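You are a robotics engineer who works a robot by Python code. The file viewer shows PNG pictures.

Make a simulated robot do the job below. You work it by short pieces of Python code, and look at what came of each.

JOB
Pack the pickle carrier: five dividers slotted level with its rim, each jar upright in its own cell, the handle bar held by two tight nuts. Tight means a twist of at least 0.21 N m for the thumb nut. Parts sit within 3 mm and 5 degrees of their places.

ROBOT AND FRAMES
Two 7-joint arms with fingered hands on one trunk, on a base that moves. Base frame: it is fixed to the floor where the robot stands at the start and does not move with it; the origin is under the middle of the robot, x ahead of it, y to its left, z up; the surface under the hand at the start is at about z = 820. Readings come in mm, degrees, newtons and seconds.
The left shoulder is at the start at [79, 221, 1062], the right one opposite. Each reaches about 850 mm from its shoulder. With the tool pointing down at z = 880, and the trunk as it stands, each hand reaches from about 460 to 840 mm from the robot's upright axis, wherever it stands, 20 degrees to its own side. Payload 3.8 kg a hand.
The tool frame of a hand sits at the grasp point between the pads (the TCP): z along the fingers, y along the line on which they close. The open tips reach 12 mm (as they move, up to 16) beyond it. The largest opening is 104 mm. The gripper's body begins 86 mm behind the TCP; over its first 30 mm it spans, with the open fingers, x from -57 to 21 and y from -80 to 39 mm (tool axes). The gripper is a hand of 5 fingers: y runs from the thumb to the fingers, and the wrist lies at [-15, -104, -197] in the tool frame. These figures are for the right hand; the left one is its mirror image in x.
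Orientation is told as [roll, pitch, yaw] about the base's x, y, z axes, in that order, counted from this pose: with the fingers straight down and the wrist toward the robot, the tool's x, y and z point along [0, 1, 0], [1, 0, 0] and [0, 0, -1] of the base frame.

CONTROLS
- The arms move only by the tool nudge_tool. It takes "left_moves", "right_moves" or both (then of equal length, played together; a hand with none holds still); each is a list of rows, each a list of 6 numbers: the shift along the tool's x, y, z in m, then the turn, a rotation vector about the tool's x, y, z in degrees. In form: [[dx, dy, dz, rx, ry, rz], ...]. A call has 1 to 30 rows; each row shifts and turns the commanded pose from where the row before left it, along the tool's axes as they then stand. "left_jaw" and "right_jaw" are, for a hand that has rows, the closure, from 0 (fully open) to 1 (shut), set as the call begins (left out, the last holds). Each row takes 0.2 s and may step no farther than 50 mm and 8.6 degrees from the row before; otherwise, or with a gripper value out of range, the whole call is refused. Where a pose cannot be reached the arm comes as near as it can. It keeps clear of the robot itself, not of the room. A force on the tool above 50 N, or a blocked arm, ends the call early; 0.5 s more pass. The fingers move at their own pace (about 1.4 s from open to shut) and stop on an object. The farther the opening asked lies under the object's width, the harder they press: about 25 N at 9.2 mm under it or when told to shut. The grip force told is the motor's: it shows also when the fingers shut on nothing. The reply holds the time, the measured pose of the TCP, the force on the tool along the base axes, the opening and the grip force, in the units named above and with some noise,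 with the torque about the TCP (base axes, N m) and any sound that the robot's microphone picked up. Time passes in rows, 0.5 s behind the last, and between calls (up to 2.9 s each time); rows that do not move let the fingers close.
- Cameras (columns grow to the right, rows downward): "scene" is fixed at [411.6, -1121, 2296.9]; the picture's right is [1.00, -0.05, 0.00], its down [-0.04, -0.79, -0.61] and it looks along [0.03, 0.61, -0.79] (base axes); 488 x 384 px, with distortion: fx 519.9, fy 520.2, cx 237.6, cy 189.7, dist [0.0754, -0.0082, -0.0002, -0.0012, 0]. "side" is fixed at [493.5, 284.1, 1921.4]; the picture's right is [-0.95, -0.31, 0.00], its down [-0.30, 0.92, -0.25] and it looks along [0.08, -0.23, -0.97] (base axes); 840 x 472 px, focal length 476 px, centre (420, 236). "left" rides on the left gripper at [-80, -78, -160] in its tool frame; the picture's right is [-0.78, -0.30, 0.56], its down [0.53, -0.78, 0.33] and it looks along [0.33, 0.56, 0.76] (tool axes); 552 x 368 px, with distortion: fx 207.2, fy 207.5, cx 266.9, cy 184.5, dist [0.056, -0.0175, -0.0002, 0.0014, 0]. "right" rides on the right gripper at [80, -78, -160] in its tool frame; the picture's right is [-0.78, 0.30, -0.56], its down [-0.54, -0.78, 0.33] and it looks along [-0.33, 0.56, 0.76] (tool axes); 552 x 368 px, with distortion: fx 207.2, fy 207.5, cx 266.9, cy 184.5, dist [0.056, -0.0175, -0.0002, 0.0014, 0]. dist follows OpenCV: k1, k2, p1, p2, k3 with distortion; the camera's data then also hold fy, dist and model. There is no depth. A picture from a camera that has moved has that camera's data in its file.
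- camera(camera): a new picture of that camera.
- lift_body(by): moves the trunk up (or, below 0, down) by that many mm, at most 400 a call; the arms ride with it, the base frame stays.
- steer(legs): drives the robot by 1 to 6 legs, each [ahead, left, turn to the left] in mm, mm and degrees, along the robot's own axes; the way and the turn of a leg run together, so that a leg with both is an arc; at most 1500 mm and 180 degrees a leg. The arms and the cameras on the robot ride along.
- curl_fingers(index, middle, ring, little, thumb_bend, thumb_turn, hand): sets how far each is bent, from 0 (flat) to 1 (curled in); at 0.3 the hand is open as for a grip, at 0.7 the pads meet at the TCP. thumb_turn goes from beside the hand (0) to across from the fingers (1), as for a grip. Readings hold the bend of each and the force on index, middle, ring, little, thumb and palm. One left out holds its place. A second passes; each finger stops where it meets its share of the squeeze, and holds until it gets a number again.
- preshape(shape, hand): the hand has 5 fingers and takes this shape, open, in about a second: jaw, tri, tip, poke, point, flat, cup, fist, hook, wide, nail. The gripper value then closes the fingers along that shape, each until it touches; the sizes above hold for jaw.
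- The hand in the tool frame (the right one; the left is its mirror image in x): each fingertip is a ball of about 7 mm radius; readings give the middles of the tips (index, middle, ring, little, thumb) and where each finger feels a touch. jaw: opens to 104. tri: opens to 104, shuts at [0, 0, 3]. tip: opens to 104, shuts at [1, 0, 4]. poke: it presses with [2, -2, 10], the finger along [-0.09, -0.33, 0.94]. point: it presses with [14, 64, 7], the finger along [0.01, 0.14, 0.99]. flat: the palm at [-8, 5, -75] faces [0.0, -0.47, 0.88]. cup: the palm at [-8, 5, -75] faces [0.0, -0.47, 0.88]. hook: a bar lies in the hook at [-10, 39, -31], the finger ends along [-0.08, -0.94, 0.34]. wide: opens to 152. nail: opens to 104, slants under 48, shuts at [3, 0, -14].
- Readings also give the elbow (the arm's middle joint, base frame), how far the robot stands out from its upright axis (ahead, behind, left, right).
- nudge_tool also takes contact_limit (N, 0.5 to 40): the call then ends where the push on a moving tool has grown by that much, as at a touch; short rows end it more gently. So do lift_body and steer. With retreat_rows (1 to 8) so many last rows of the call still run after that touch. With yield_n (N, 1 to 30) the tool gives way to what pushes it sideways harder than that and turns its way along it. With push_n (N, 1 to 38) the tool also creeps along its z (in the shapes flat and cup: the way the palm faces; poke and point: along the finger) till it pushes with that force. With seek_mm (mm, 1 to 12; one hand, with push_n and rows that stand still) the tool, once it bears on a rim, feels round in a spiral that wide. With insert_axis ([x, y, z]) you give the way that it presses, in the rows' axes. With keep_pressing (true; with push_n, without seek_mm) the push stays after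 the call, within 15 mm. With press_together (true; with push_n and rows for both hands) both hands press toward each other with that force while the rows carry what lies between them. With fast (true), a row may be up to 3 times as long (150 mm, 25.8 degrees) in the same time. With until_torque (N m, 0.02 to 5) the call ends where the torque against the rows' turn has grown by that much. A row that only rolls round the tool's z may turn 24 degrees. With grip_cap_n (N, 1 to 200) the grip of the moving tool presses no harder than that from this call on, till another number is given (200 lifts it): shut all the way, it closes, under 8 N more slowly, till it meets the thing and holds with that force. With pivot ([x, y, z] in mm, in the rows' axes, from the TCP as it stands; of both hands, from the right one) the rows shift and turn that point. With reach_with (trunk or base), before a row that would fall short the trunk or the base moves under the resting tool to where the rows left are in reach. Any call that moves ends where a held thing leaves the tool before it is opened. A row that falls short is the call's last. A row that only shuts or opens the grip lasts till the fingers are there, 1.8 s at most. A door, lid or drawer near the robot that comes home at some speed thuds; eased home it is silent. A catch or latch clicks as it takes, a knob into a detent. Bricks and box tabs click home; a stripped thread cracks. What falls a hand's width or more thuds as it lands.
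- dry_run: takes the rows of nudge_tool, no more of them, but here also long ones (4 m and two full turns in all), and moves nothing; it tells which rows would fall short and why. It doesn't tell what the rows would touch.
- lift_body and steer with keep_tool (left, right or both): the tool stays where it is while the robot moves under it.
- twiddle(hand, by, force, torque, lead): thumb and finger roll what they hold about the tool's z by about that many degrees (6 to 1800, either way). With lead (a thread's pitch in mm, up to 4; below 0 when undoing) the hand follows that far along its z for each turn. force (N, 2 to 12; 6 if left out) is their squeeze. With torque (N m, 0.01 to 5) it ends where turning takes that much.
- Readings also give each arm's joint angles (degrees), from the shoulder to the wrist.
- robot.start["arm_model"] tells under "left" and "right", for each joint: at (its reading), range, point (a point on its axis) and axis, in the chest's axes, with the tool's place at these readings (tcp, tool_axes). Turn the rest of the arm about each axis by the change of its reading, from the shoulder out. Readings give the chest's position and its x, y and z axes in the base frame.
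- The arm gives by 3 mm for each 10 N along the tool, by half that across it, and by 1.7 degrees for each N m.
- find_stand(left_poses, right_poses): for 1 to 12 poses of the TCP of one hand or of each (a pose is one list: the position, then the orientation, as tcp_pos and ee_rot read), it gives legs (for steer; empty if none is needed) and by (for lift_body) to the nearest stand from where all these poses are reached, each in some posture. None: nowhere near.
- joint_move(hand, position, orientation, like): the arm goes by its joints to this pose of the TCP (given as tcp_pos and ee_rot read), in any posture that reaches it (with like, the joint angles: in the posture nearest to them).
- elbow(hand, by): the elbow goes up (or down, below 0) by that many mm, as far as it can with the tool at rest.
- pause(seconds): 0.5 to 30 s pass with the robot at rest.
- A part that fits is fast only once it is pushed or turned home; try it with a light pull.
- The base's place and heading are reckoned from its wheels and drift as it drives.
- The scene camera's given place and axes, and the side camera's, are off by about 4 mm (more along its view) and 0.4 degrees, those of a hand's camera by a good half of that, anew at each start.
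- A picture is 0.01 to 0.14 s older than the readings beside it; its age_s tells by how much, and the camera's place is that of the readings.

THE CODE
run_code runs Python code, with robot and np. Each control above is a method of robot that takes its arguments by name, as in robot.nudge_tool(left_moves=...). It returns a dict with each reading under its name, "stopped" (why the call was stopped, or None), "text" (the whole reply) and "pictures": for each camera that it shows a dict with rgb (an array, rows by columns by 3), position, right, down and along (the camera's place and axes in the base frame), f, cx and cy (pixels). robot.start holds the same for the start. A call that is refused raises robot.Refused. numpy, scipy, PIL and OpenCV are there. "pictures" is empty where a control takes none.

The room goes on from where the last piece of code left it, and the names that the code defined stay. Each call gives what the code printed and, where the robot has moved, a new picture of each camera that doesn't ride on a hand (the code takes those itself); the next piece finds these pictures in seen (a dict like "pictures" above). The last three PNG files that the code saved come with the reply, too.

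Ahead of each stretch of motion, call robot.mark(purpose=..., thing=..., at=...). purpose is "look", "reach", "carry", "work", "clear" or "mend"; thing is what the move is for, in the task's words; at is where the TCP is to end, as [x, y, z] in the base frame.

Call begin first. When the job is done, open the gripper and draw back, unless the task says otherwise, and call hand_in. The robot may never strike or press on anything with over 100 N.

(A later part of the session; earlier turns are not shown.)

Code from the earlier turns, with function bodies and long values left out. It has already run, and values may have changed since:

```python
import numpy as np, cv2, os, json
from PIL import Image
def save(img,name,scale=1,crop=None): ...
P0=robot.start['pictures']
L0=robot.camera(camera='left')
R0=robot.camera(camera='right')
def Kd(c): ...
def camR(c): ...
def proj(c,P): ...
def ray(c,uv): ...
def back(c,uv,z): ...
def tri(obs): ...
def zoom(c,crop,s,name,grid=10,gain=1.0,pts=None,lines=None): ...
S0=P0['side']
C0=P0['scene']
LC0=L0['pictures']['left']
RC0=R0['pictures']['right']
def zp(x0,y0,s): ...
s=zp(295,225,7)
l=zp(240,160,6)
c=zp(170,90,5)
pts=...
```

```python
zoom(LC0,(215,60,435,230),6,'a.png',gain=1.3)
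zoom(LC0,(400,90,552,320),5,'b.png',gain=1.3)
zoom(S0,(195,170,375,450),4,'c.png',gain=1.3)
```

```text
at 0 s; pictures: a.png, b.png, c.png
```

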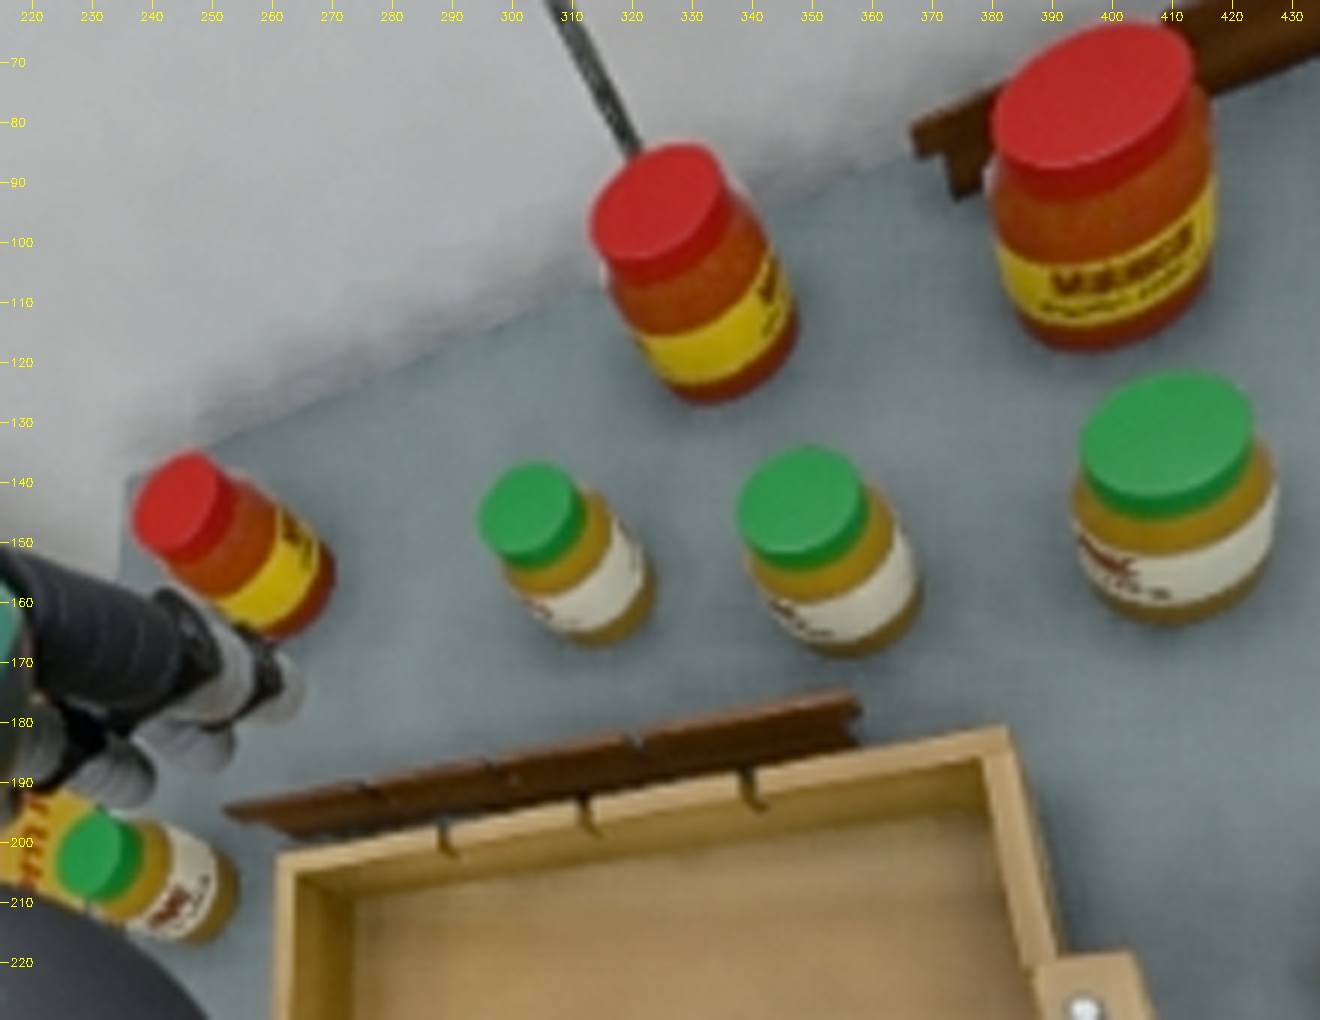

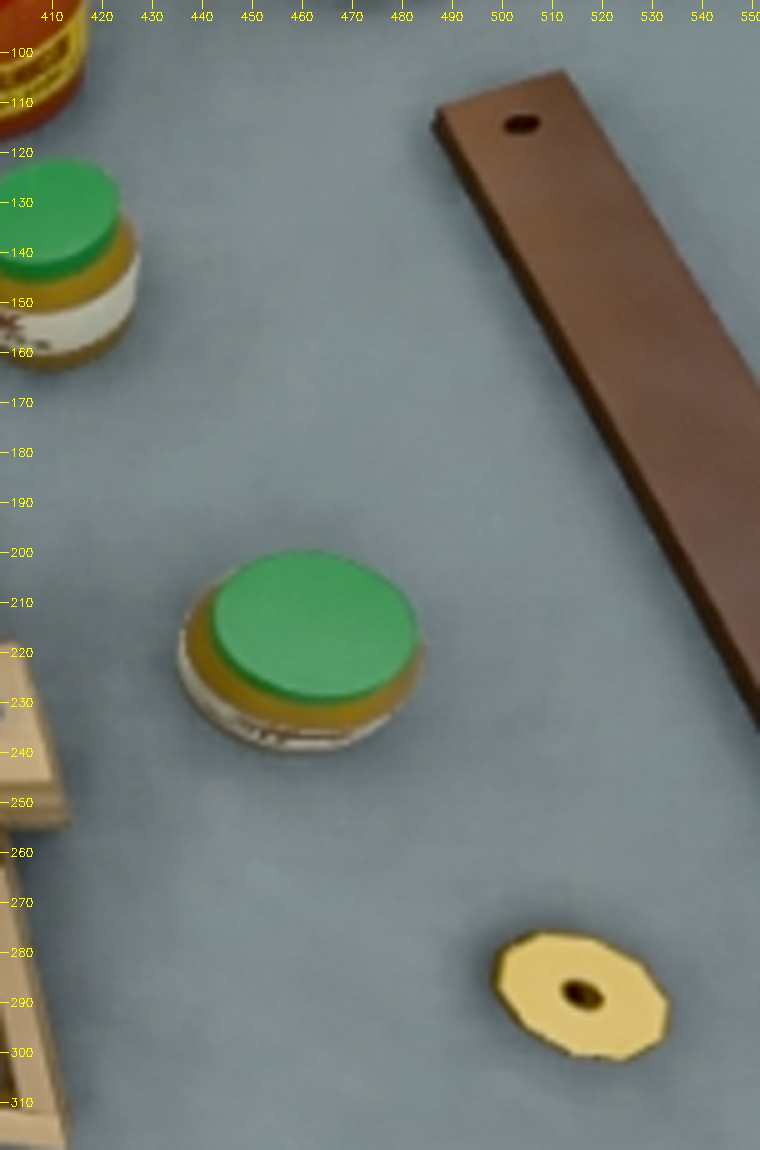

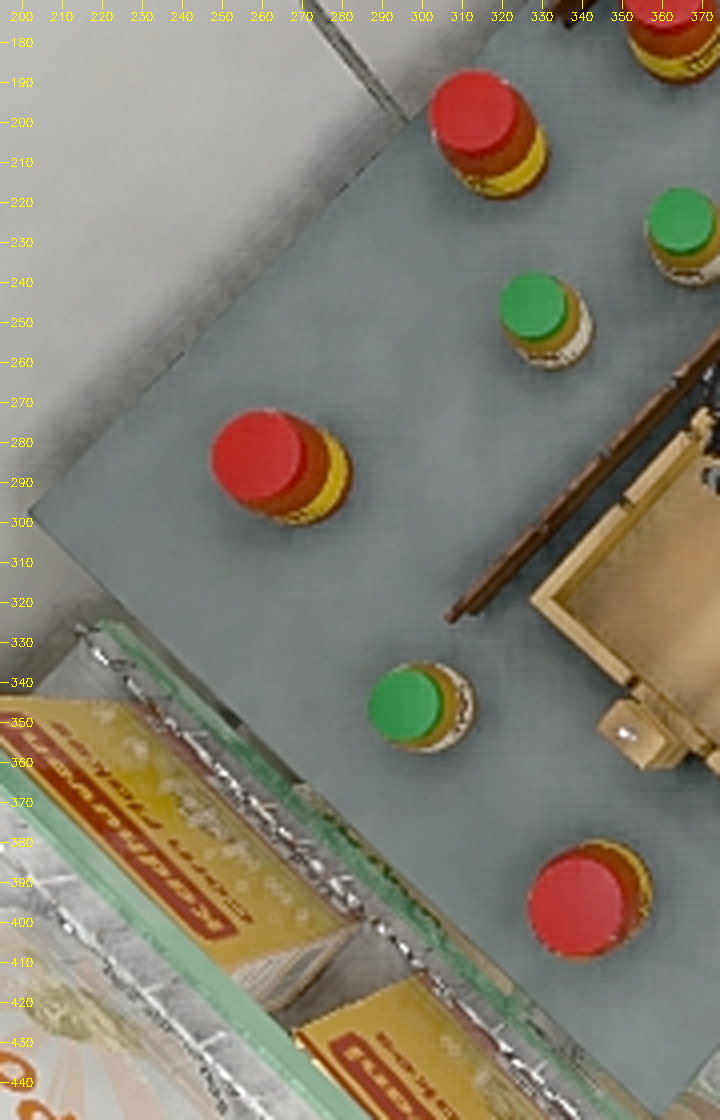

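```python
from scipy.optimize import least_squares
from scipy.spatial.transform import Rotation as Rot
s1=zp(295,225,7); s2=zp(320,90,6); s3=zp(195,170,4); s4=zp(475,75,9)
l1=zp(240,160,6); l2=zp(215,60,6); l3=zp(400,90,5); l4=zp(350,0,6)
r1=zp(0,0,5); r2=zp(0,160,5); r3=zp(90,255,6); c1=zp(170,90,5)
OB={
'FR':dict(S=s1(765,72),L=l1(856,126),R=r1(343,600)),
'FL':dict(S=s1(228,664),L=l1(128,256),C=c1(651,177)),
'NL':dict(S=s1(703,1101),L=l1(106,838),C=c1(408,120)),
'studR':dict(S=s1(1026,176),L=l1(934,410),C=c1(419,289)),
'postR_a':dict(S=s1(1002,140),L=l1(980,350)),
'postR_b':dict(S=s1(1081,209),L=l1(1026,518)),
'postR_c':dict(S=s1(1044,250),L=l1(914,520)),
'postR_d':dict(S=s1(963,181),L=l1(884,360)),
'LA_L':dict(S=s1(86,700),L=l1(76,209),C=c1(697,167)),
'LA_R':dict(S=s1(630,131),L=l1(704,92),R=r1(351,496)),
'LB_L':dict(S=s2(69,495),L=l4(101,486),R=r1(943,476),C=c1(877,522)),
'LB_R':dict(S=s2(483,68),L=l4(1189,20),R=r1(1259,884)),
'G1':dict(S=s2(687,130),R=r2(1190,201),C=c1(647,770)),
'G2':dict(S=s2(441,258),R=r1(1098,763),C=c1(745,654),L=l4(843,242)),
'G3':dict(S=s2(1020,426),R=r2(785,493),C=c1(383,672)),
'G4':dict(S=s2(458,652),R=r1(656,625),C=c1(627,472),L=l2(1167,434)),
'G5':dict(S=s2(271,805),R=r1(510,396),C=c1(680,382),L=l2(800,500)),
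'G6':dict(S=s2(784,824),R=r2(217,77),L=l3(315,623)),
'G7':dict(S=s1(232,146),R=r1(420,163),C=c1(752,303),L=l2(526,509)),
'G8':dict(S=s3(403,704),C=c1(692,88),L=l2(91,853)),
'R1':dict(S=s2(246,460),R=r1(925,528),C=c1(785,505),L=l2(1093,94)),
'R2':dict(S=s3(473,110),R=r1(788,252),C=c1(874,384),L=l2(658,202)),
'R3':dict(S=s3(256,455),C=c1(874,160),L=l2(177,502)),
'nutA':dict(S=s2(832,300),R=r2(1021,354),C=c1(522,801)),
'nutB':dict(S=s2(994,938),L=l3(582,994),C=c1(293,516)),
'holeF':dict(S=s2(621,456),R=r2(898,125),C=c1(602,679),L=l3(521,124)),
'holeN':dict(S=s2(1155,852),R=r2(34,699),C=c1(226,581)),
'barFa':dict(S=s2(614,413),R=r2(943,131),L=l3(564,70)),
'barFb':dict(S=s2(570,460),R=r2(903,85),L=l3(437,108),C=c1(627,667)),
'S1_L':dict(S=s4(143,592),R=r3(640,78),C=c1(409,797)),
'S1_R':dict(S=s4(582,82),R=r3(1030,550)),
'S2_L':dict(S=s4(366,748),R=r3(406,303),C=c1(297,763)),
'slotF1':dict(S=s1(621,238),L=l1(597,184),R=r1(166,415)),
'slotF2':dict(S=s1(508,367),L=l1(435,211),R=r1(42,268)),
'slotF3':dict(S=s1(397,493),L=l1(293,237)),
'slotN1':dict(S=s1(1076,634),L=l1(686,890)),
'slotN2':dict(S=s1(961,768),L=l1(477,868)),
'slotLf':dict(S=s1(408,806),L=l1(134,440),C=c1(557,160)),
}
CAM0=dict(S=S0,L=LC0,R=RC0,C=C0)
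def adj(c,p):
    d=dict(c); Rr=Rot.from_rotvec(np.radians(p[3:6])).as_matrix()
    d['position']=np.array(c['position'])+p[:3]
    for k in('right','down','along'): d[k]=Rr@np.array(c[k])
    return d
names=list(OB); X0=np.array([tri([(CAM0[k],v) for k,v in OB[n].items()])[0] for n in names])
sig=dict(S=(4,.4),C=(4,.4),L=(2.4,.3),R=(2.4,.3)); ck=list(CAM0)
def res(x):
    cams={k:adj(CAM0[k],x[6*i:6*i+6]) for i,k in enumerate(ck)}
    X=x[24:].reshape(-1,3); r=[]
    for i,k in enumerate(ck):
        idx=[j for j,n in enumerate(names) if k in OB[n]]
        r+=list(((proj(cams[k],X[idx])-np.array([OB[names[j]][k] for j in idx]))/0.4).ravel())
        r+=list(x[6*i:6*i+3]/sig[k][0])+list(x[6*i+3:6*i+6]/sig[k][1])
    g=[X[names.index(n),2] for n in names if n[0]=='G']; r+=list((np.array(g)-np.mean(g))/0.5)
    g=[X[names.index(n),2] for n in ('R1','R2','R3')]; r+=list((np.array(g)-np.mean(g))/0.5)
    g=[X[names.index(n),2] for n in ('holeF','holeN','barFa','barFb')]; r+=list((np.array(g)-np.mean(g))/0.5)
    g=[X[names.index(n),2] for n in names if n[:4]=='slot' or n in('FR','FL','NL')]; r+=list((np.array(g)-np.mean(g))/0.7)
    return np.array(r)
sol=least_squares(res,np.r_[np.zeros(24),X0.ravel()],loss='soft_l1')
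print(np.round(sol.x[:24].reshape(4,6),2),ck)
CAM={k:adj(CAM0[k],sol.x[6*i:6*i+6]) for i,k in enumerate(ck)}
PT={n:sol.x[24+3*i:27+3*i] for i,n in enumerate(names)}
for n in names: print(n,np.round(PT[n],1),{k:np.round(proj(CAM[k],PT[n])[0]-v,1).tolist() for k,v in OB[n].items()})
```

```text
[[-0.22  2.26  0.44  0.05 -0.06  0.04]
 [ 0.34 -0.47 -1.08  0.05  0.01  0.07]
 [-0.29  0.36  2.53  0.06 -0.13 -0.18]
 [ 0.09 -1.84 -3.3  -0.13  0.21  0.1 ]] ['S', 'L', 'R', 'C']
FR [615.4  42.5 871. ] {'S': [-0.5, 0.1], 'L': [0.2, -0.1], 'R': [-0.1, 0.0]}
FL [712.1 275.1 871.1] {'S': [-0.1, 0.1], 'L': [0.2, 0.0], 'C': [-0.0, 0.0]}
NL [529.2 351.5 870.8] {'S': [-0.2, -0.1], 'L': [0.1, -0.0], 'C': [-0.5, -0.7]}
studR [520.1  72.2 978.4] {'S': [0.0, -0.2], 'L': [-0.1, 0.2], 'C': [0.3, 0.0]}
postR_a [531.2  58.4 953.5] {'S': [-0.1, -0.2], 'L': [-0.0, 0.1]}
postR_b [502.3  69.5 945.1] {'S': [-0.0, -0.0], 'L': [-0.0, 0.0]}
postR_c [508.8  86.3 951. ] {'S': [0.0, 0.0], 'L': [0.0, -0.0]}
postR_d [538.2  73.6 949.7] {'S': [0.0, 0.0], 'L': [0.0, -0.0]}
LA_L [753.2 298.8 858.5] {'S': [-0.1, -0.2], 'L': [0.2, 0.6], 'C': [0.4, -0.4]}
LA_R [652.9  69.6 861. ] {'S': [-0.4, -1.4], 'L': [-0.1, -0.1], 'R': [-0.5, 0.5]}
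LB_L [830.6 -53.  859. ] {'S': [-0.0, -0.1], 'L': [0.4, 0.1], 'R': [-0.2, -0.4], 'C': [0.2, 0.1]}
LB_R [ 734.2 -281.3  862.8] {'S': [0.1, -0.0], 'L': [0.1, 0.2], 'R': [0.2, -0.3]}
G1 [ 640.8 -264.3  893.6] {'S': [0.2, -0.0], 'R': [0.4, -0.4], 'C': [-0.3, -0.2]}
G2 [ 715.6 -181.4  894. ] {'S': [0.2, -0.2], 'R': [0.4, 0.3], 'C': [-0.0, 0.1], 'L': [-0.3, 0.2]}
G3 [ 479.6 -183.8  893.8] {'S': [0.1, 0.1], 'R': [0.0, -0.2], 'C': [-0.2, 0.2]}
G4 [656.2 -28.2 893.8] {'S': [0.1, 0.2], 'R': [0.0, -0.0], 'C': [-0.2, 0.3], 'L': [-0.1, -0.2]}
G5 [702.7  51.  893.8] {'S': [0.2, 0.3], 'R': [0.1, 0.0], 'C': [-0.2, 0.1], 'L': [-0.2, -0.2]}
G6 [518.5  -2.2 893.8] {'S': [0.1, 0.3], 'R': [0.1, -0.0], 'L': [0.0, -0.0]}
G7 [764.3 123.4 893.7] {'S': [-0.0, 0.1], 'R': [-0.0, 0.1], 'C': [-0.1, -0.1], 'L': [-0.0, -0.3]}
G8 [750.8 346.9 893.7] {'S': [0.2, -0.0], 'C': [0.1, -0.0], 'L': [-0.3, -0.1]}
R1 [756.1 -72.3 905.9] {'S': [0.2, 0.1], 'R': [0.0, 0.0], 'C': [-0.3, 0.5], 'L': [-0.3, -0.2]}
R2 [833.1  31.4 906. ] {'S': [-0.1, 0.0], 'R': [0.1, 0.2], 'C': [-0.6, 0.2], 'L': [-0.5, -0.0]}
R3 [872.2 249.7 905.8] {'S': [0.0, -0.1], 'C': [-0.2, -0.0], 'L': [-0.2, -0.1]}
nutA [ 569.2 -243.9  827.4] {'S': [0.0, 0.0], 'R': [-0.0, 0.1], 'C': [0.3, -0.1]}
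nutB [428.2  -2.7 827.7] {'S': [0.0, 0.1], 'L': [0.0, 0.0], 'C': [0.2, 0.0]}
holeF [ 632.  -150.3  826.7] {'S': [-0.3, -0.1], 'R': [-0.1, 0.1], 'C': [0.2, -0.2], 'L': [0.1, 0.1]}
holeN [377.  -56.5 826.8] {'S': [0.1, 0.1], 'R': [0.1, -0.1], 'C': [-0.5, 0.0]}
barFa [ 640.3 -167.7  826.9] {'S': [-0.1, -0.1], 'R': [0.1, 0.2], 'L': [-0.0, 0.2]}
barFb [ 650.3 -142.   826.6] {'S': [0.1, 0.1], 'R': [-0.2, -0.4], 'L': [0.2, -0.1], 'C': [0.3, -0.1]}
S1_L [ 493.9 -255.8  857.5] {'S': [-0.2, -1.6], 'R': [-0.6, 0.2], 'C': [0.3, 0.0]}
S1_R [ 418.8 -441.5  854.4] {'S': [0.1, -0.1], 'R': [-0.1, -0.0]}
S2_L [ 423.6 -226.5  857.9] {'S': [-0.3, 0.1], 'R': [0.0, 0.4], 'C': [0.4, -0.1]}
slotF1 [639.7 109.7 870.8] {'S': [0.2, 0.6], 'L': [0.3, -0.3], 'R': [0.0, -0.2]}
slotF2 [660.4 159.5 870.8] {'S': [0.2, 0.1], 'L': [0.0, -0.0], 'R': [0.1, -0.1]}
slotF3 [680.4 208.9 871.1] {'S': [-0.1, 0.3], 'L': [0.3, -0.1]}
slotN1 [464.1 182.9 870.9] {'S': [-0.1, -0.1], 'L': [-0.0, 0.1]}
slotN2 [484.5 233.4 870.9] {'S': [0.3, 0.1], 'L': [-0.0, -0.2]}
slotLf [643.8 297.7 871. ] {'S': [-0.0, -0.1], 'L': [0.0, 0.2], 'C': [0.3, -0.0]}
at 0 s; pictures: none, as the robot has not moved
```

```python
def rect(c,O,a,b,ar,br,s,name=None,gain=1.2,grid=10):
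    # plane view: columns along a, rows along -b
    A=np.arange(ar[0],ar[1],1/s); B=np.arange(br[1],br[0],-1/s)
    AA,BB=np.meshgrid(A,B)
    P=np.array(O,float)+AA[...,None]*np.array(a,float)+BB[...,None]*np.array(b,float)
    uv=proj(c,P.reshape(-1,3)).reshape(AA.shape+(2,)).astype(np.float32)
    img=cv2.remap(c['rgb'],uv[...,0],uv[...,1],cv2.INTER_CUBIC)
    img=np.clip(255*(img/255.)**(1/gain),0,255).astype(np.uint8).copy()
    if grid:
        for u in range(int(np.ceil(ar[0]/grid))*grid,int(ar[1]),grid):
            x=int(round((u-ar[0])*s)); cv2.line(img,(x,0),(x,8),(255,255,0),1)
            if grid*s>=35 or u%(2*grid)==0: cv2.putText(img,str(u),(x-12,20),0,0.38,(255,255,0),1)
        for v in range(int(np.ceil(br[0]/grid))*grid,int(br[1]),grid):
            y=int(round((br[1]-v)*s)); cv2.line(img,(0,y),(8,y),(255,255,0),1); cv2.putText(img,str(v),(10,y+4),0,0.38,(255,255,0),1)
    if name: Image.fromarray(img).save(name)
    return img
Z=np.array([0,0,1.])
th=np.radians(-22.5)
V=np.array([np.cos(th),np.sin(th),0]); U=np.array([-np.sin(th),np.cos(th),0])
O=(PT['FR']+PT['NL'])/2; print(O)
for n in ['FR','FL','NL','studR','slotF1','slotF2','slotF3','slotN1','slotN2','slotLf']:
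    print(n,np.round([(PT[n]-O)@U,(PT[n]-O)@V],1))
rect(CAM['L'],O,-U,V,(-160,160),(-115,115),4,'a.png')
rect(CAM['S'],O,-U,V,(-160,160),(-115,115),4,'b.png')
d=PT['LB_R']-PT['LB_L']; d[2]=0; print(np.linalg.norm(d),np.degrees(np.arctan2(-d[0],-d[1]))); d/=np.linalg.norm(d)
m=(PT['LB_R']+PT['LB_L'])/2; m[2]=820
ims=[rect(CAM[k],m,d,Z,(-140,140),(-15,55),4.5,gain=1.8) for k in 'LRS']
Image.fromarray(np.vstack(ims)).save('c.png')
```

```text
[572.28875895 197.01928894 870.90958355]
FR [-126.2   98.9]
FL [125.7  99.3]
NL [126.2 -98.9]
studR [-135.3   -0.5]
slotF1 [-54.8  95.7]
slotF2 [-0.9 95.7]
slotF3 [52.4 95.3]
slotN1 [-54.4 -94.6]
slotN2 [ -0. -95.]
slotLf [120.4  27.5]
247.81211585487438 22.883481858673832
at 0 s; pictures: a.png, b.png, c.png
```

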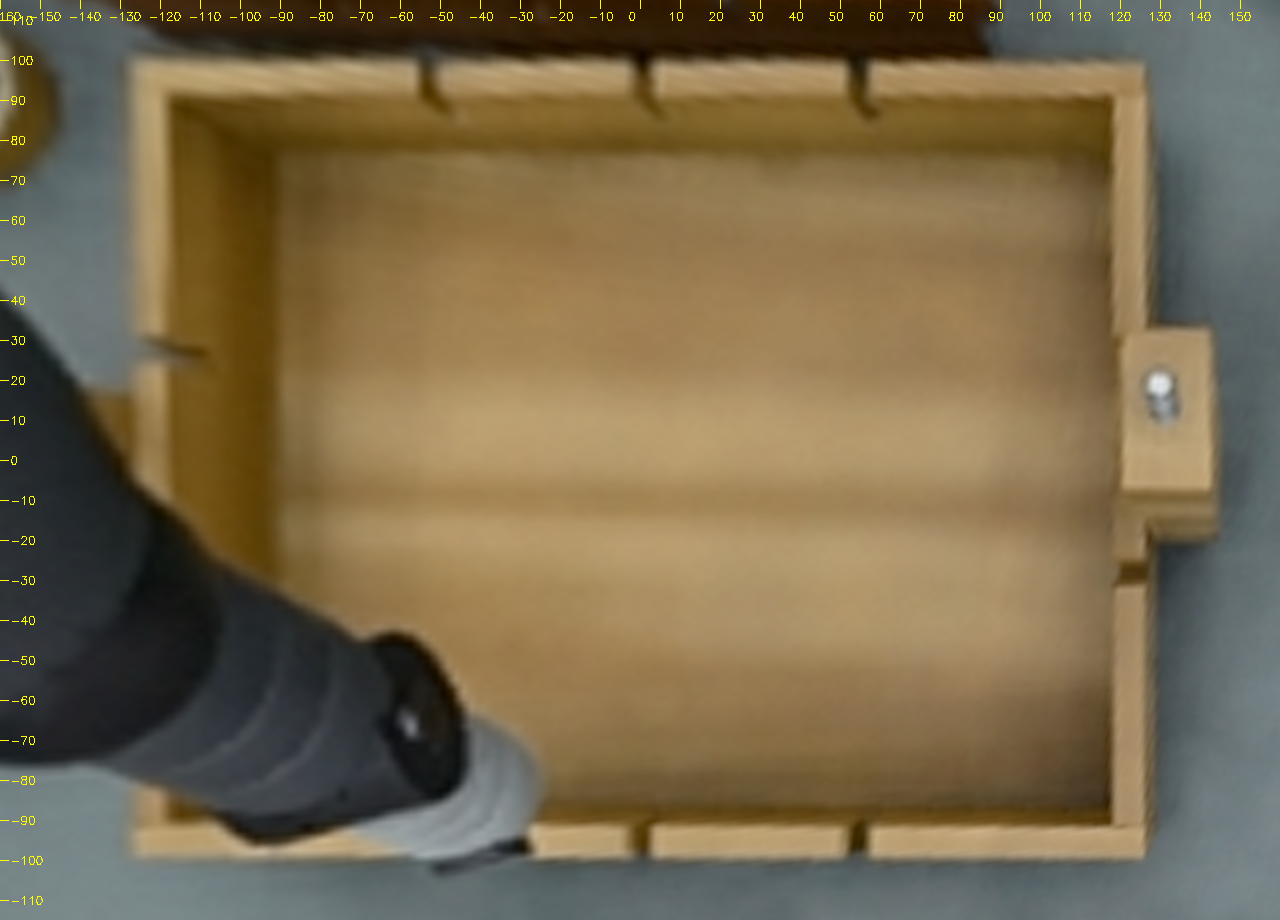

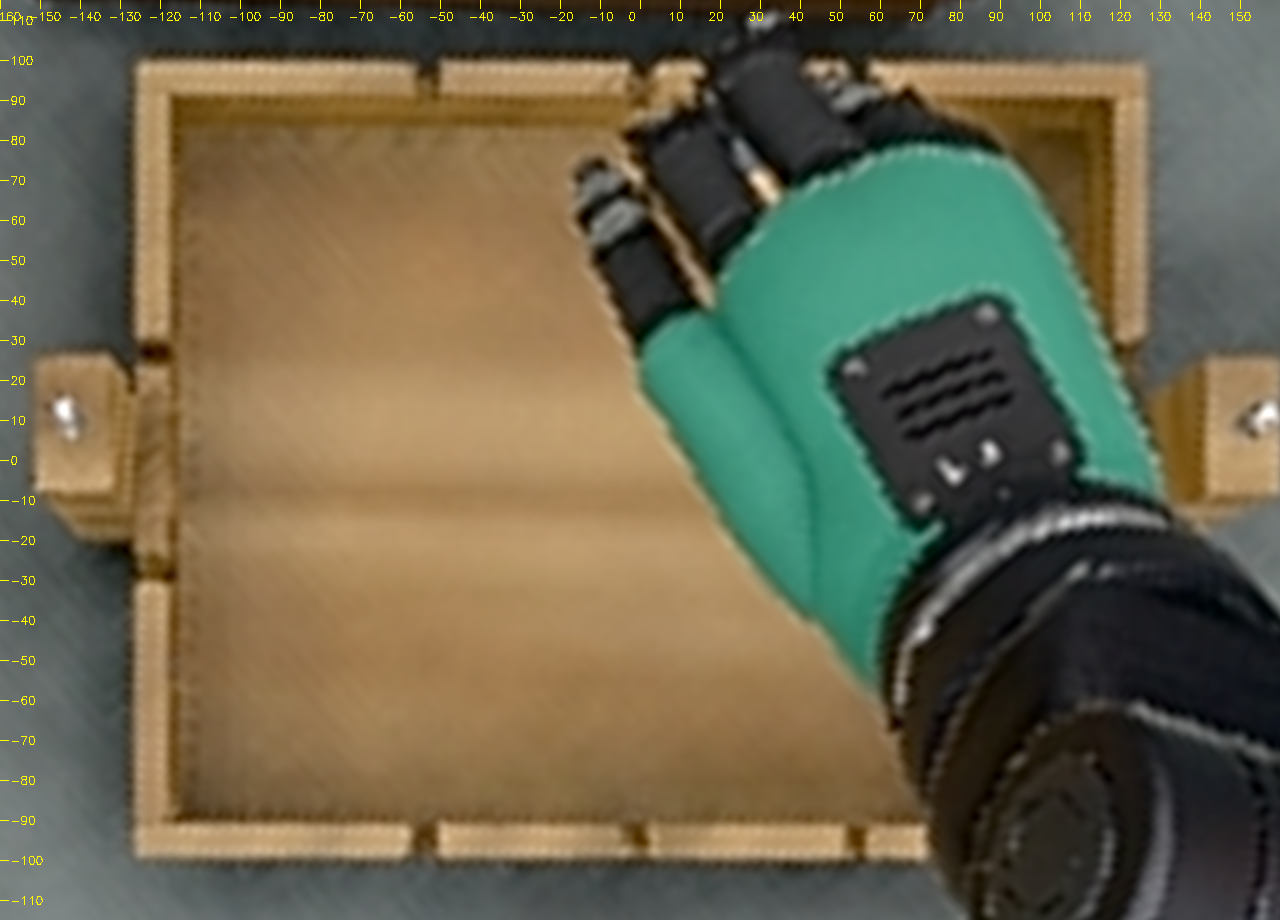

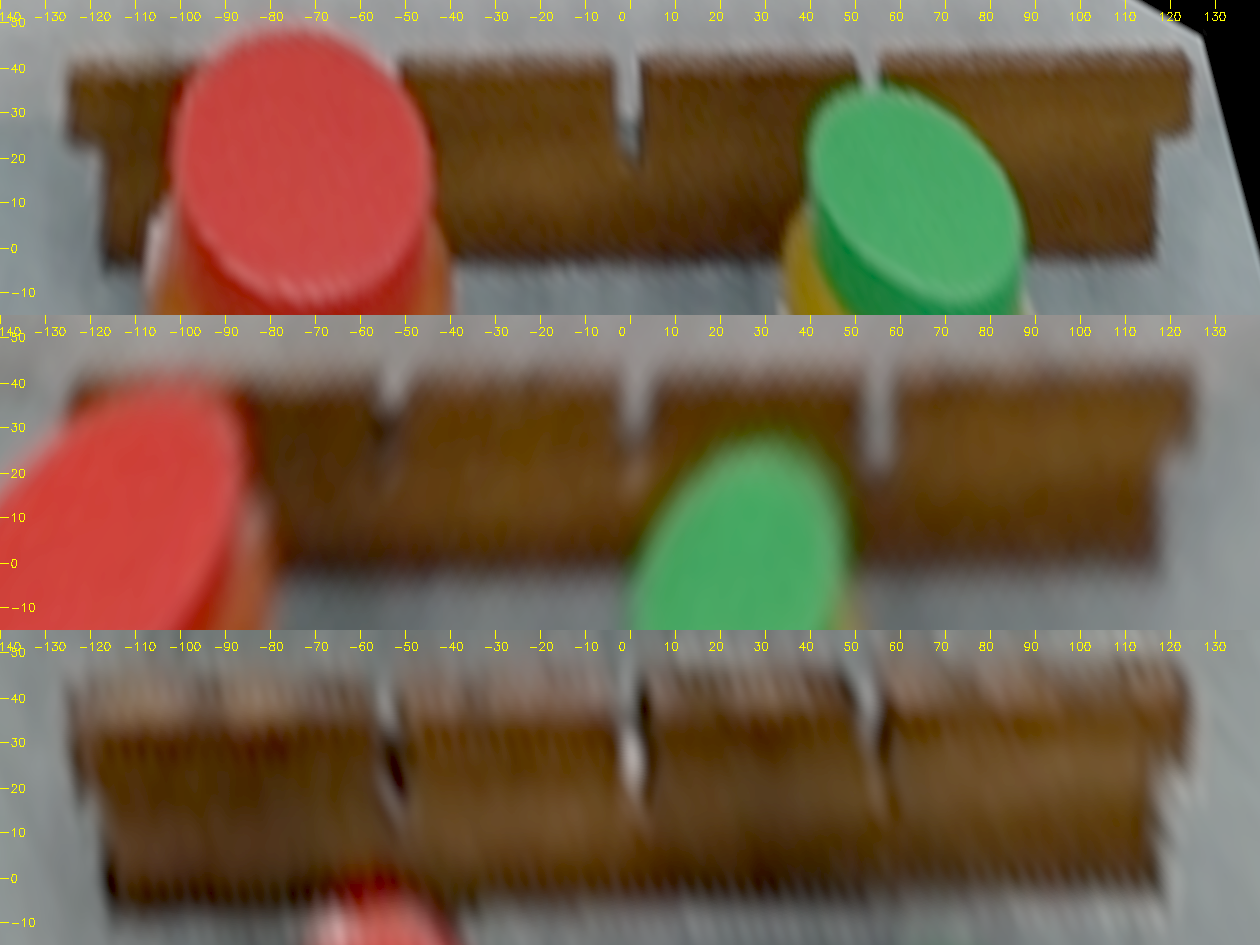

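```python
def uv_(P): P=np.array(P); return np.round([(P-O)@U,(P-O)@V,P[2]],1)
def W(u,v,z): p=O+u*U+v*V; return np.array([p[0],p[1],z])
PT['R4']=back(CAM['S'],s3(575,908),906)
for n in PT: print(n,uv_(PT[n]))
print('robot',uv_([0,0,0]))
rect(CAM['S'],W(0,0,820),-U,V,(-400,760),(-250,480),1.2,'a.png',grid=50)
rect(CAM['C'],W(0,0,820),-U,V,(-400,760),(-250,480),1.2,'b.png',grid=50)
ims=[rect(CAM[k],W(0,0,860),-U,V,(420,680),(-80,130),2.6,gain=1.5) for k in 'SRC']
Image.fromarray(np.vstack([np.hstack(ims[:2]),np.hstack([ims[2],ims[2]*0])])).save('c.png')
```

```text
FR [-126.2   98.9  871. ]
FL [125.7  99.3 871.1]
NL [126.2 -98.9 870.8]
studR [-1.353e+02 -5.000e-01  9.784e+02]
postR_a [-143.8   15.1  953.5]
postR_b [-144.5  -15.8  945.1]
postR_c [-126.6  -16.3  951. ]
postR_d [-127.1   15.7  949.7]
LA_L [163.3 128.2 858.5]
LA_R [-86.9 123.3 861. ]
LB_L [-132.1  334.3  859. ]
LB_R [-379.9  332.6  862.8]
G1 [-400.   239.9  893.6]
G2 [-294.7  277.3  894. ]
G3 [-387.3   60.1  893.8]
G4 [-176.   163.7  893.8]
G5 [-85.  176.3 893.8]
G6 [-204.6   26.6  893.8]
G7 [  5.5 205.5 893.7]
G8 [206.8 107.5 893.7]
R1 [-178.5  272.9  905.9]
R2 [-53.2 304.3 906. ]
R3 [163.4 256.9 905.8]
nutA [-408.5  165.9  827.4]
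nutB [-239.7  -56.7  827.7]
holeF [-298.1  188.1  826.7]
holeN [-308.9  -83.4  826.8]
barFa [-310.9  202.4  826.9]
barFb [-283.4  201.8  826.6]
S1_L [-448.3  100.8  857.5]
S1_R [-648.6  102.6  854.4]
S2_L [-448.2   24.7  857.9]
slotF1 [-54.8  95.7 870.8]
slotF2 [ -0.9  95.7 870.8]
slotF3 [ 52.4  95.3 871.1]
slotN1 [-54.4 -94.6 870.9]
slotN2 [ -0.  -95.  870.9]
slotLf [120.4  27.5 871. ]
R4 [220.3 -31.6 906. ]
robot [-401.  -453.3    0. ]
at 0 s; pictures: a.png, b.png, c.png
```

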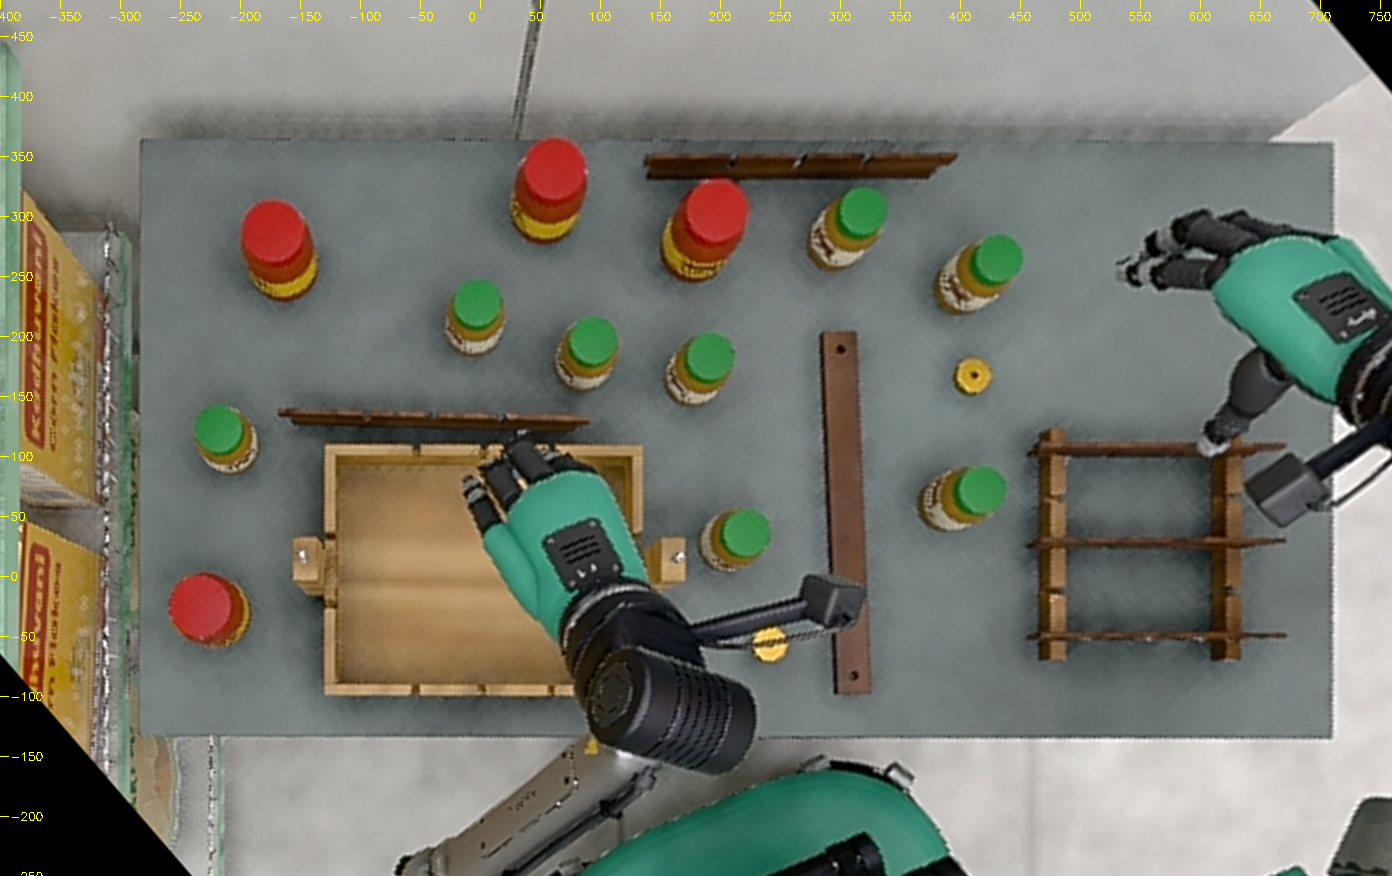

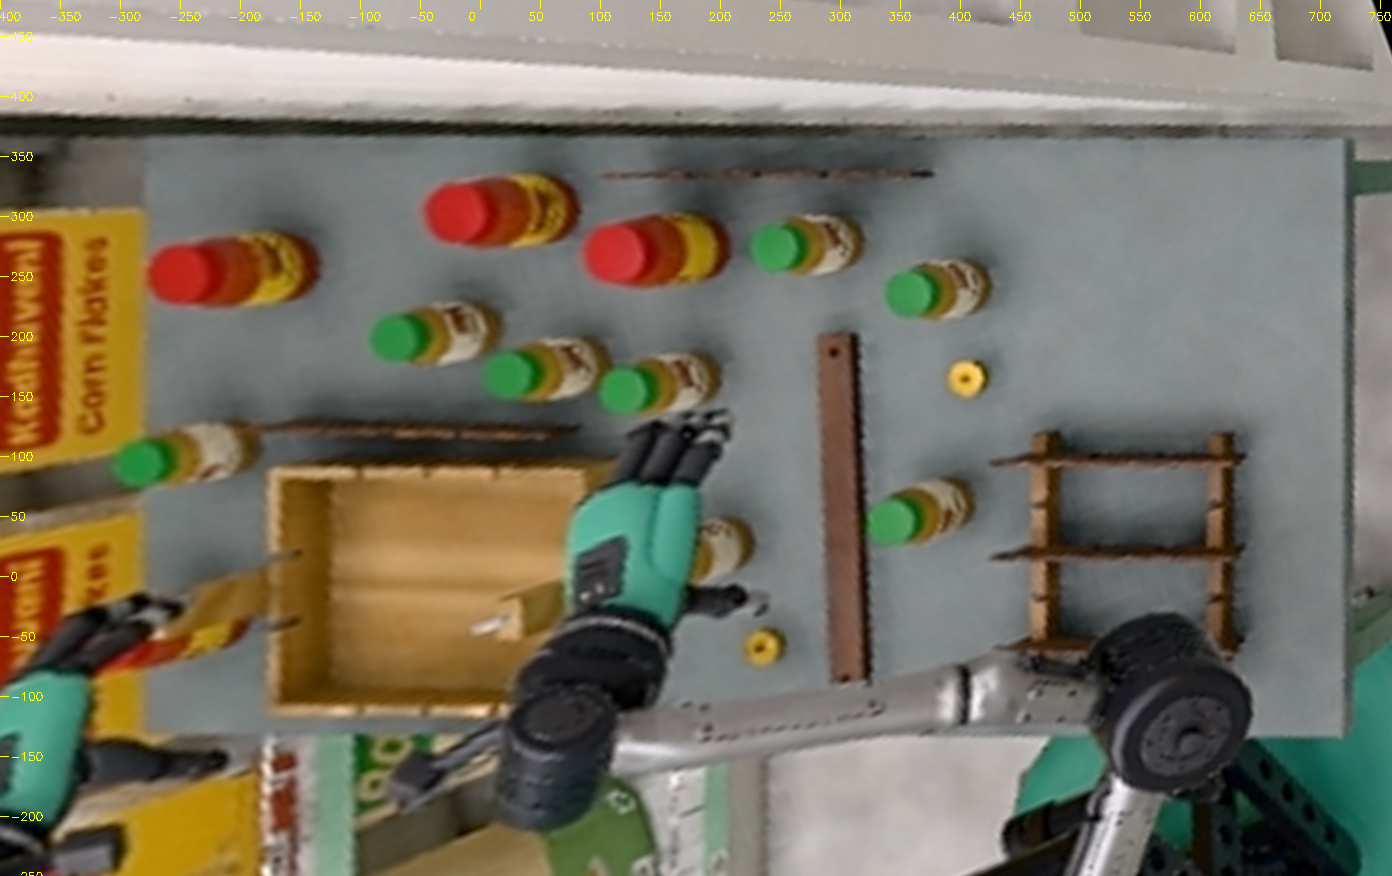

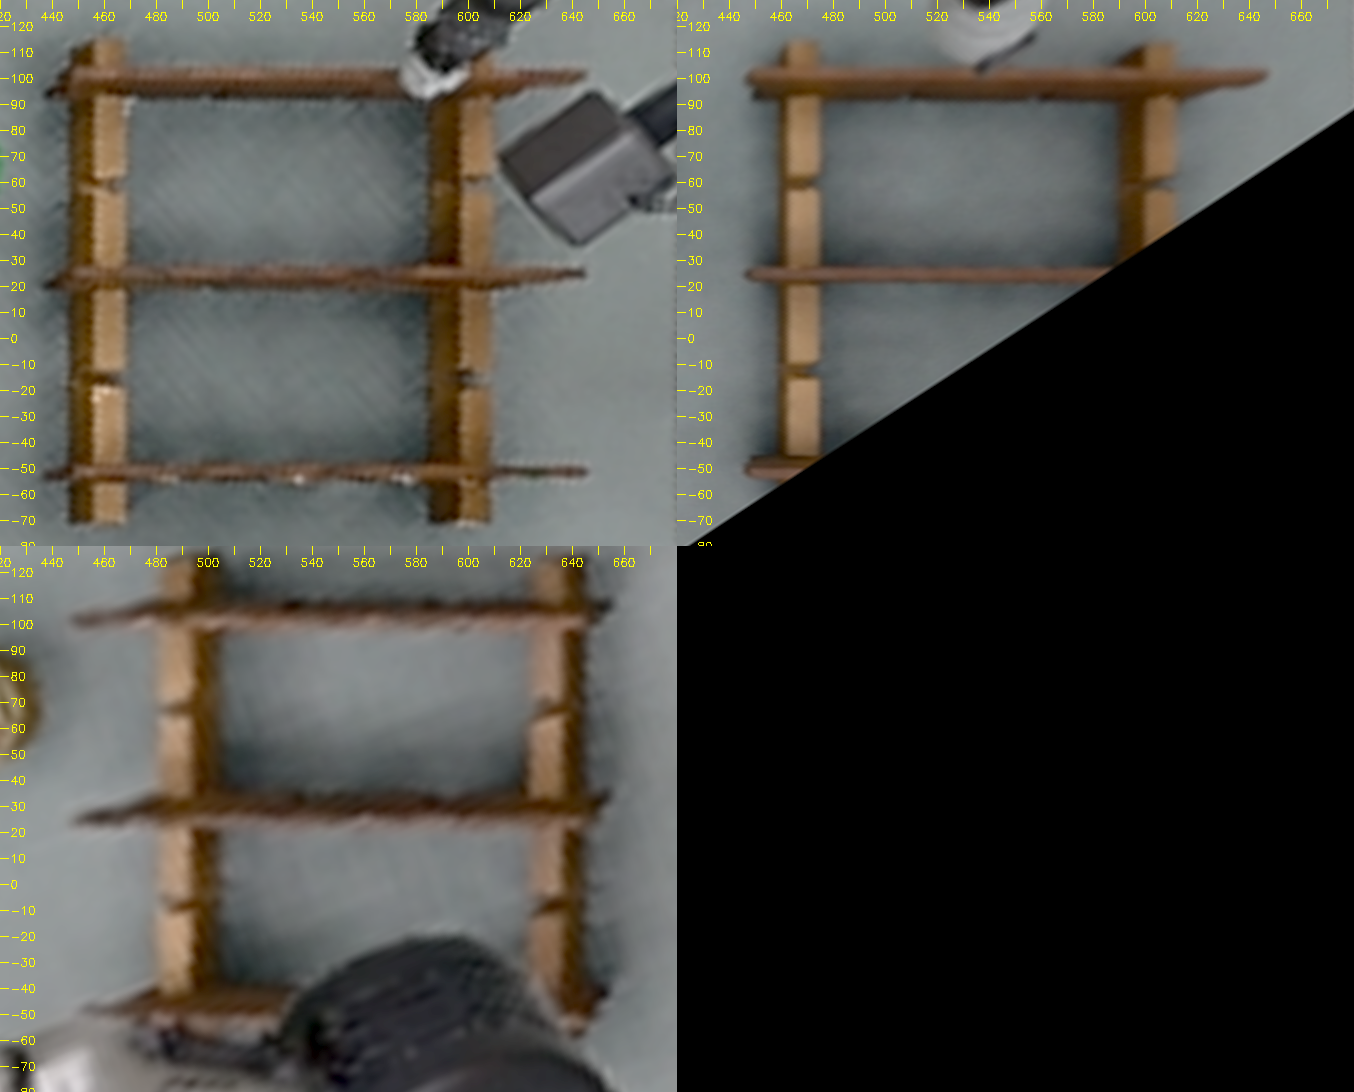

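```python
# seam on the wall
def plane(c,a,b):
    r=ray(c,[a,b]); n=np.cross(r[0],r[1]); n/=np.linalg.norm(n); return n,n@c['position']
pl=[plane(CAM['S'],s3(318,5),s3(405,118)),plane(CAM['L'],l2(551,3),l2(632,152)),plane(CAM['R'],r1(978,5),r1(875,378))]
for z in (820,900,1000):
    A=np.array([p[0][:2] for p in pl]); b=np.array([p[1]-p[0][2]*z for p in pl])
    xy=np.linalg.lstsq(A,b,rcond=None)[0]; print(uv_([xy[0],xy[1],z]))
def Rtool(rpy):
    B=np.array([[0,1,0],[1,0,0],[0,0,-1.]]).T
    return Rot.from_euler('xyz',rpy,degrees=True).as_matrix()@B
st=robot.start
for h,k,nm in (('right','C','a.png'),('left','C','b.png')):
    Rt=Rtool(st[h+'_ee_rot']); p=np.array(st[h+'_tcp_pos'])
    rect(CAM[k],p,Rt[:,1],-Rt[:,2],(-180,100),(-30,260),3.5,nm,gain=1.8)
Rt=Rtool(st['right_ee_rot']); p=np.array(st['right_tcp_pos'])
rect(CAM['S'],p,Rt[:,1],-Rt[:,2],(-180,100),(-30,260),3.5,'c.png',gain=1.8)
```

```text
[-34.3 387.5 820. ]
[-34.1 386.2 900. ]
[ -33.7  384.6 1000. ]
at 0 s; pictures: a.png, b.png, c.png
```

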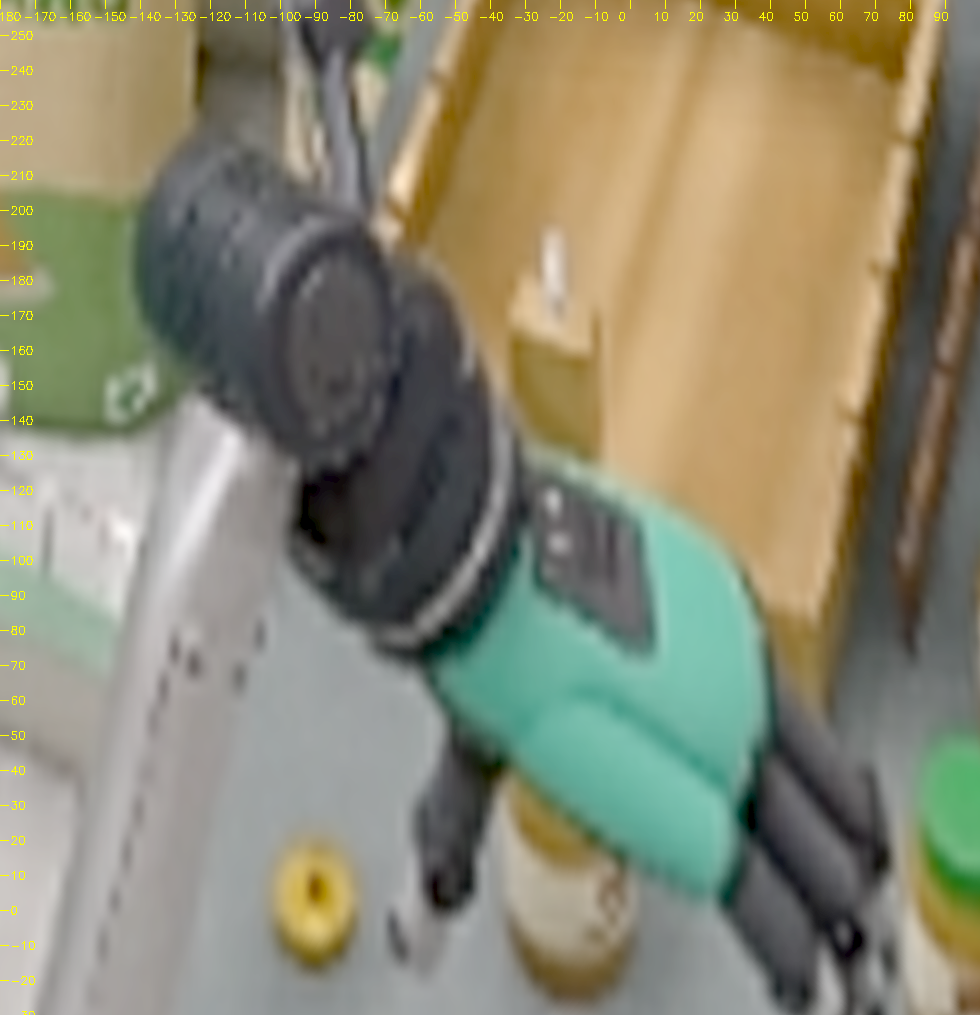

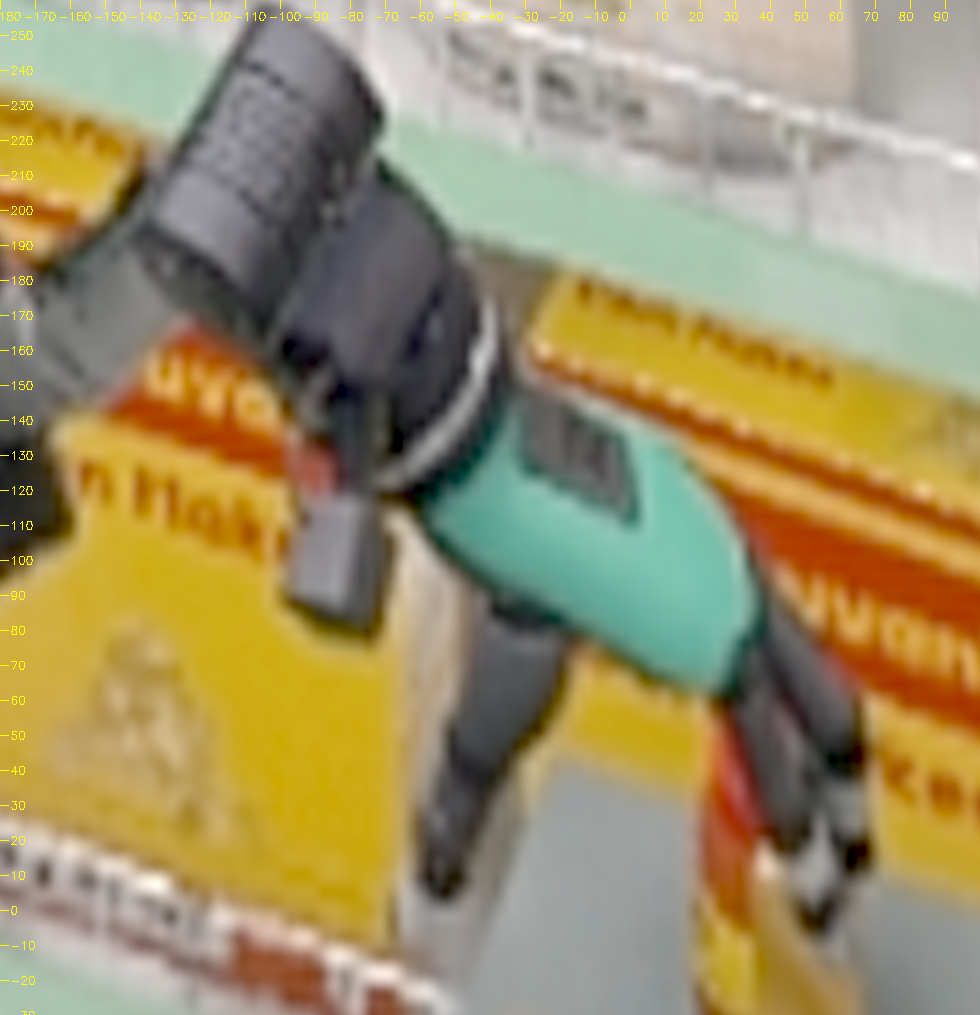

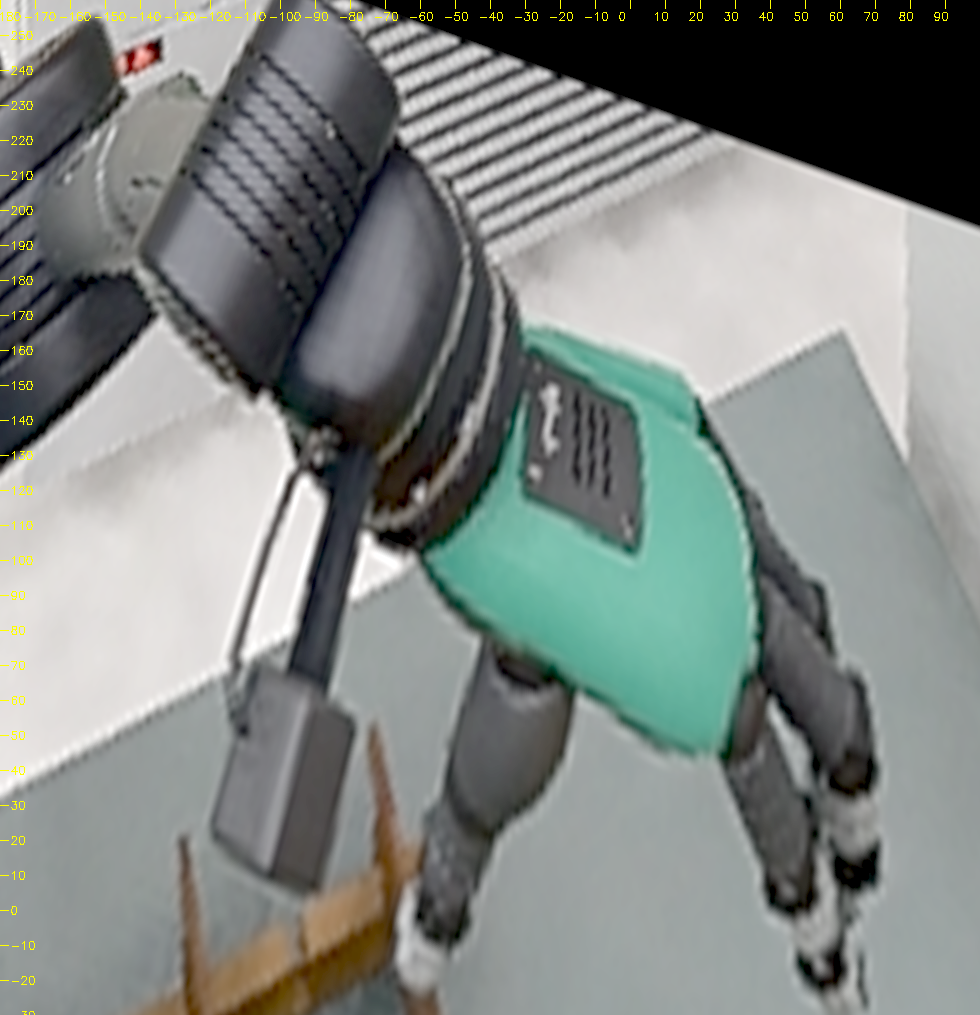

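```python
AM=robot.start['arm_model']
def fk(h,q,full=False):
    m=AM[h]; R=np.eye(3); t=np.zeros(3); pts=[]; axs=[]
    for i in range(7):
        a=np.array(m['axis'][i]); a/=np.linalg.norm(a); p=np.array(m['point'][i])
        pts.append(R@p+t); axs.append(R@a)
        Ri=Rot.from_rotvec(a*np.radians(q[i]-m['at'][i])).as_matrix()
        t=R@(p-Ri@p)+t; R=R@Ri
    P=R@np.array(m['tcp'])+t; Rt=R@np.array(m['tool_axes']).T
    return (P,Rt,np.array(pts),np.array(axs)) if full else (P,Rt)
CH=np.array(st['chest axes']); print(CH); CP=np.array(st['chest position'])
for h in('left','right'):
    P,Rt,pts,_=fk(h,st[h+'_joint angles'],True)
    print(h,CP+CH.T@P,CP+CH@P,st[h+'_tcp_pos'],CP+CH.T@pts[3],st[h+'_elbow'],CP+CH.T@pts[1])
zoom(C0,(60,0,420,160),3.5,'a.png',grid=20)
zoom(S0,(0,280,420,472),3,'b.png',grid=20)
def jar_lines(p,rl,hl,rb,zb0,zb1):
    a=np.linspace(0,2*np.pi,30); cir=lambda r,z:np.c_[p[0]+r*np.cos(a),p[1]+r*np.sin(a),z+0*a]
    return [cir(rl,p[2]),cir(rl,p[2]-hl),cir(rb,zb0),cir(rb,zb1)]
Ls=[]
for n in PT:
    if n[0]=='G': Ls+=jar_lines(PT[n],18,11,22,820,874)
    if n[0]=='R': Ls+=jar_lines(PT[n],24,12,28,820,884)
zoom(CAM['L'],(290,20,520,250),5,'c.png',lines=Ls)
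```

```text
[[ 0.97    0.     -0.2431]
 [ 0.      1.      0.    ]
 [ 0.2431  0.      0.97  ]]
left [ 548.25137616  156.19508025 1091.92837632] [ 478.68585267  156.19508025 1328.64693336] [548.8, 157.7, 1090.9] [ 332.91745272  367.87109966 1049.36051022] [331.2, 369.7, 1049.1] [  79.66062  220.      1062.06724]
right [ 514.23902385 -227.95487254 1116.71836529] [ 437.00227363 -227.95487254 1334.46611727] [514.4, -226.7, 1116.6] [ 285.74633557 -430.82581702 1073.42263117] [288.0, -426.9, 1076.4] [  79.66062 -222.2     1062.06724]
at 0 s; pictures: a.png, b.png, c.png
```

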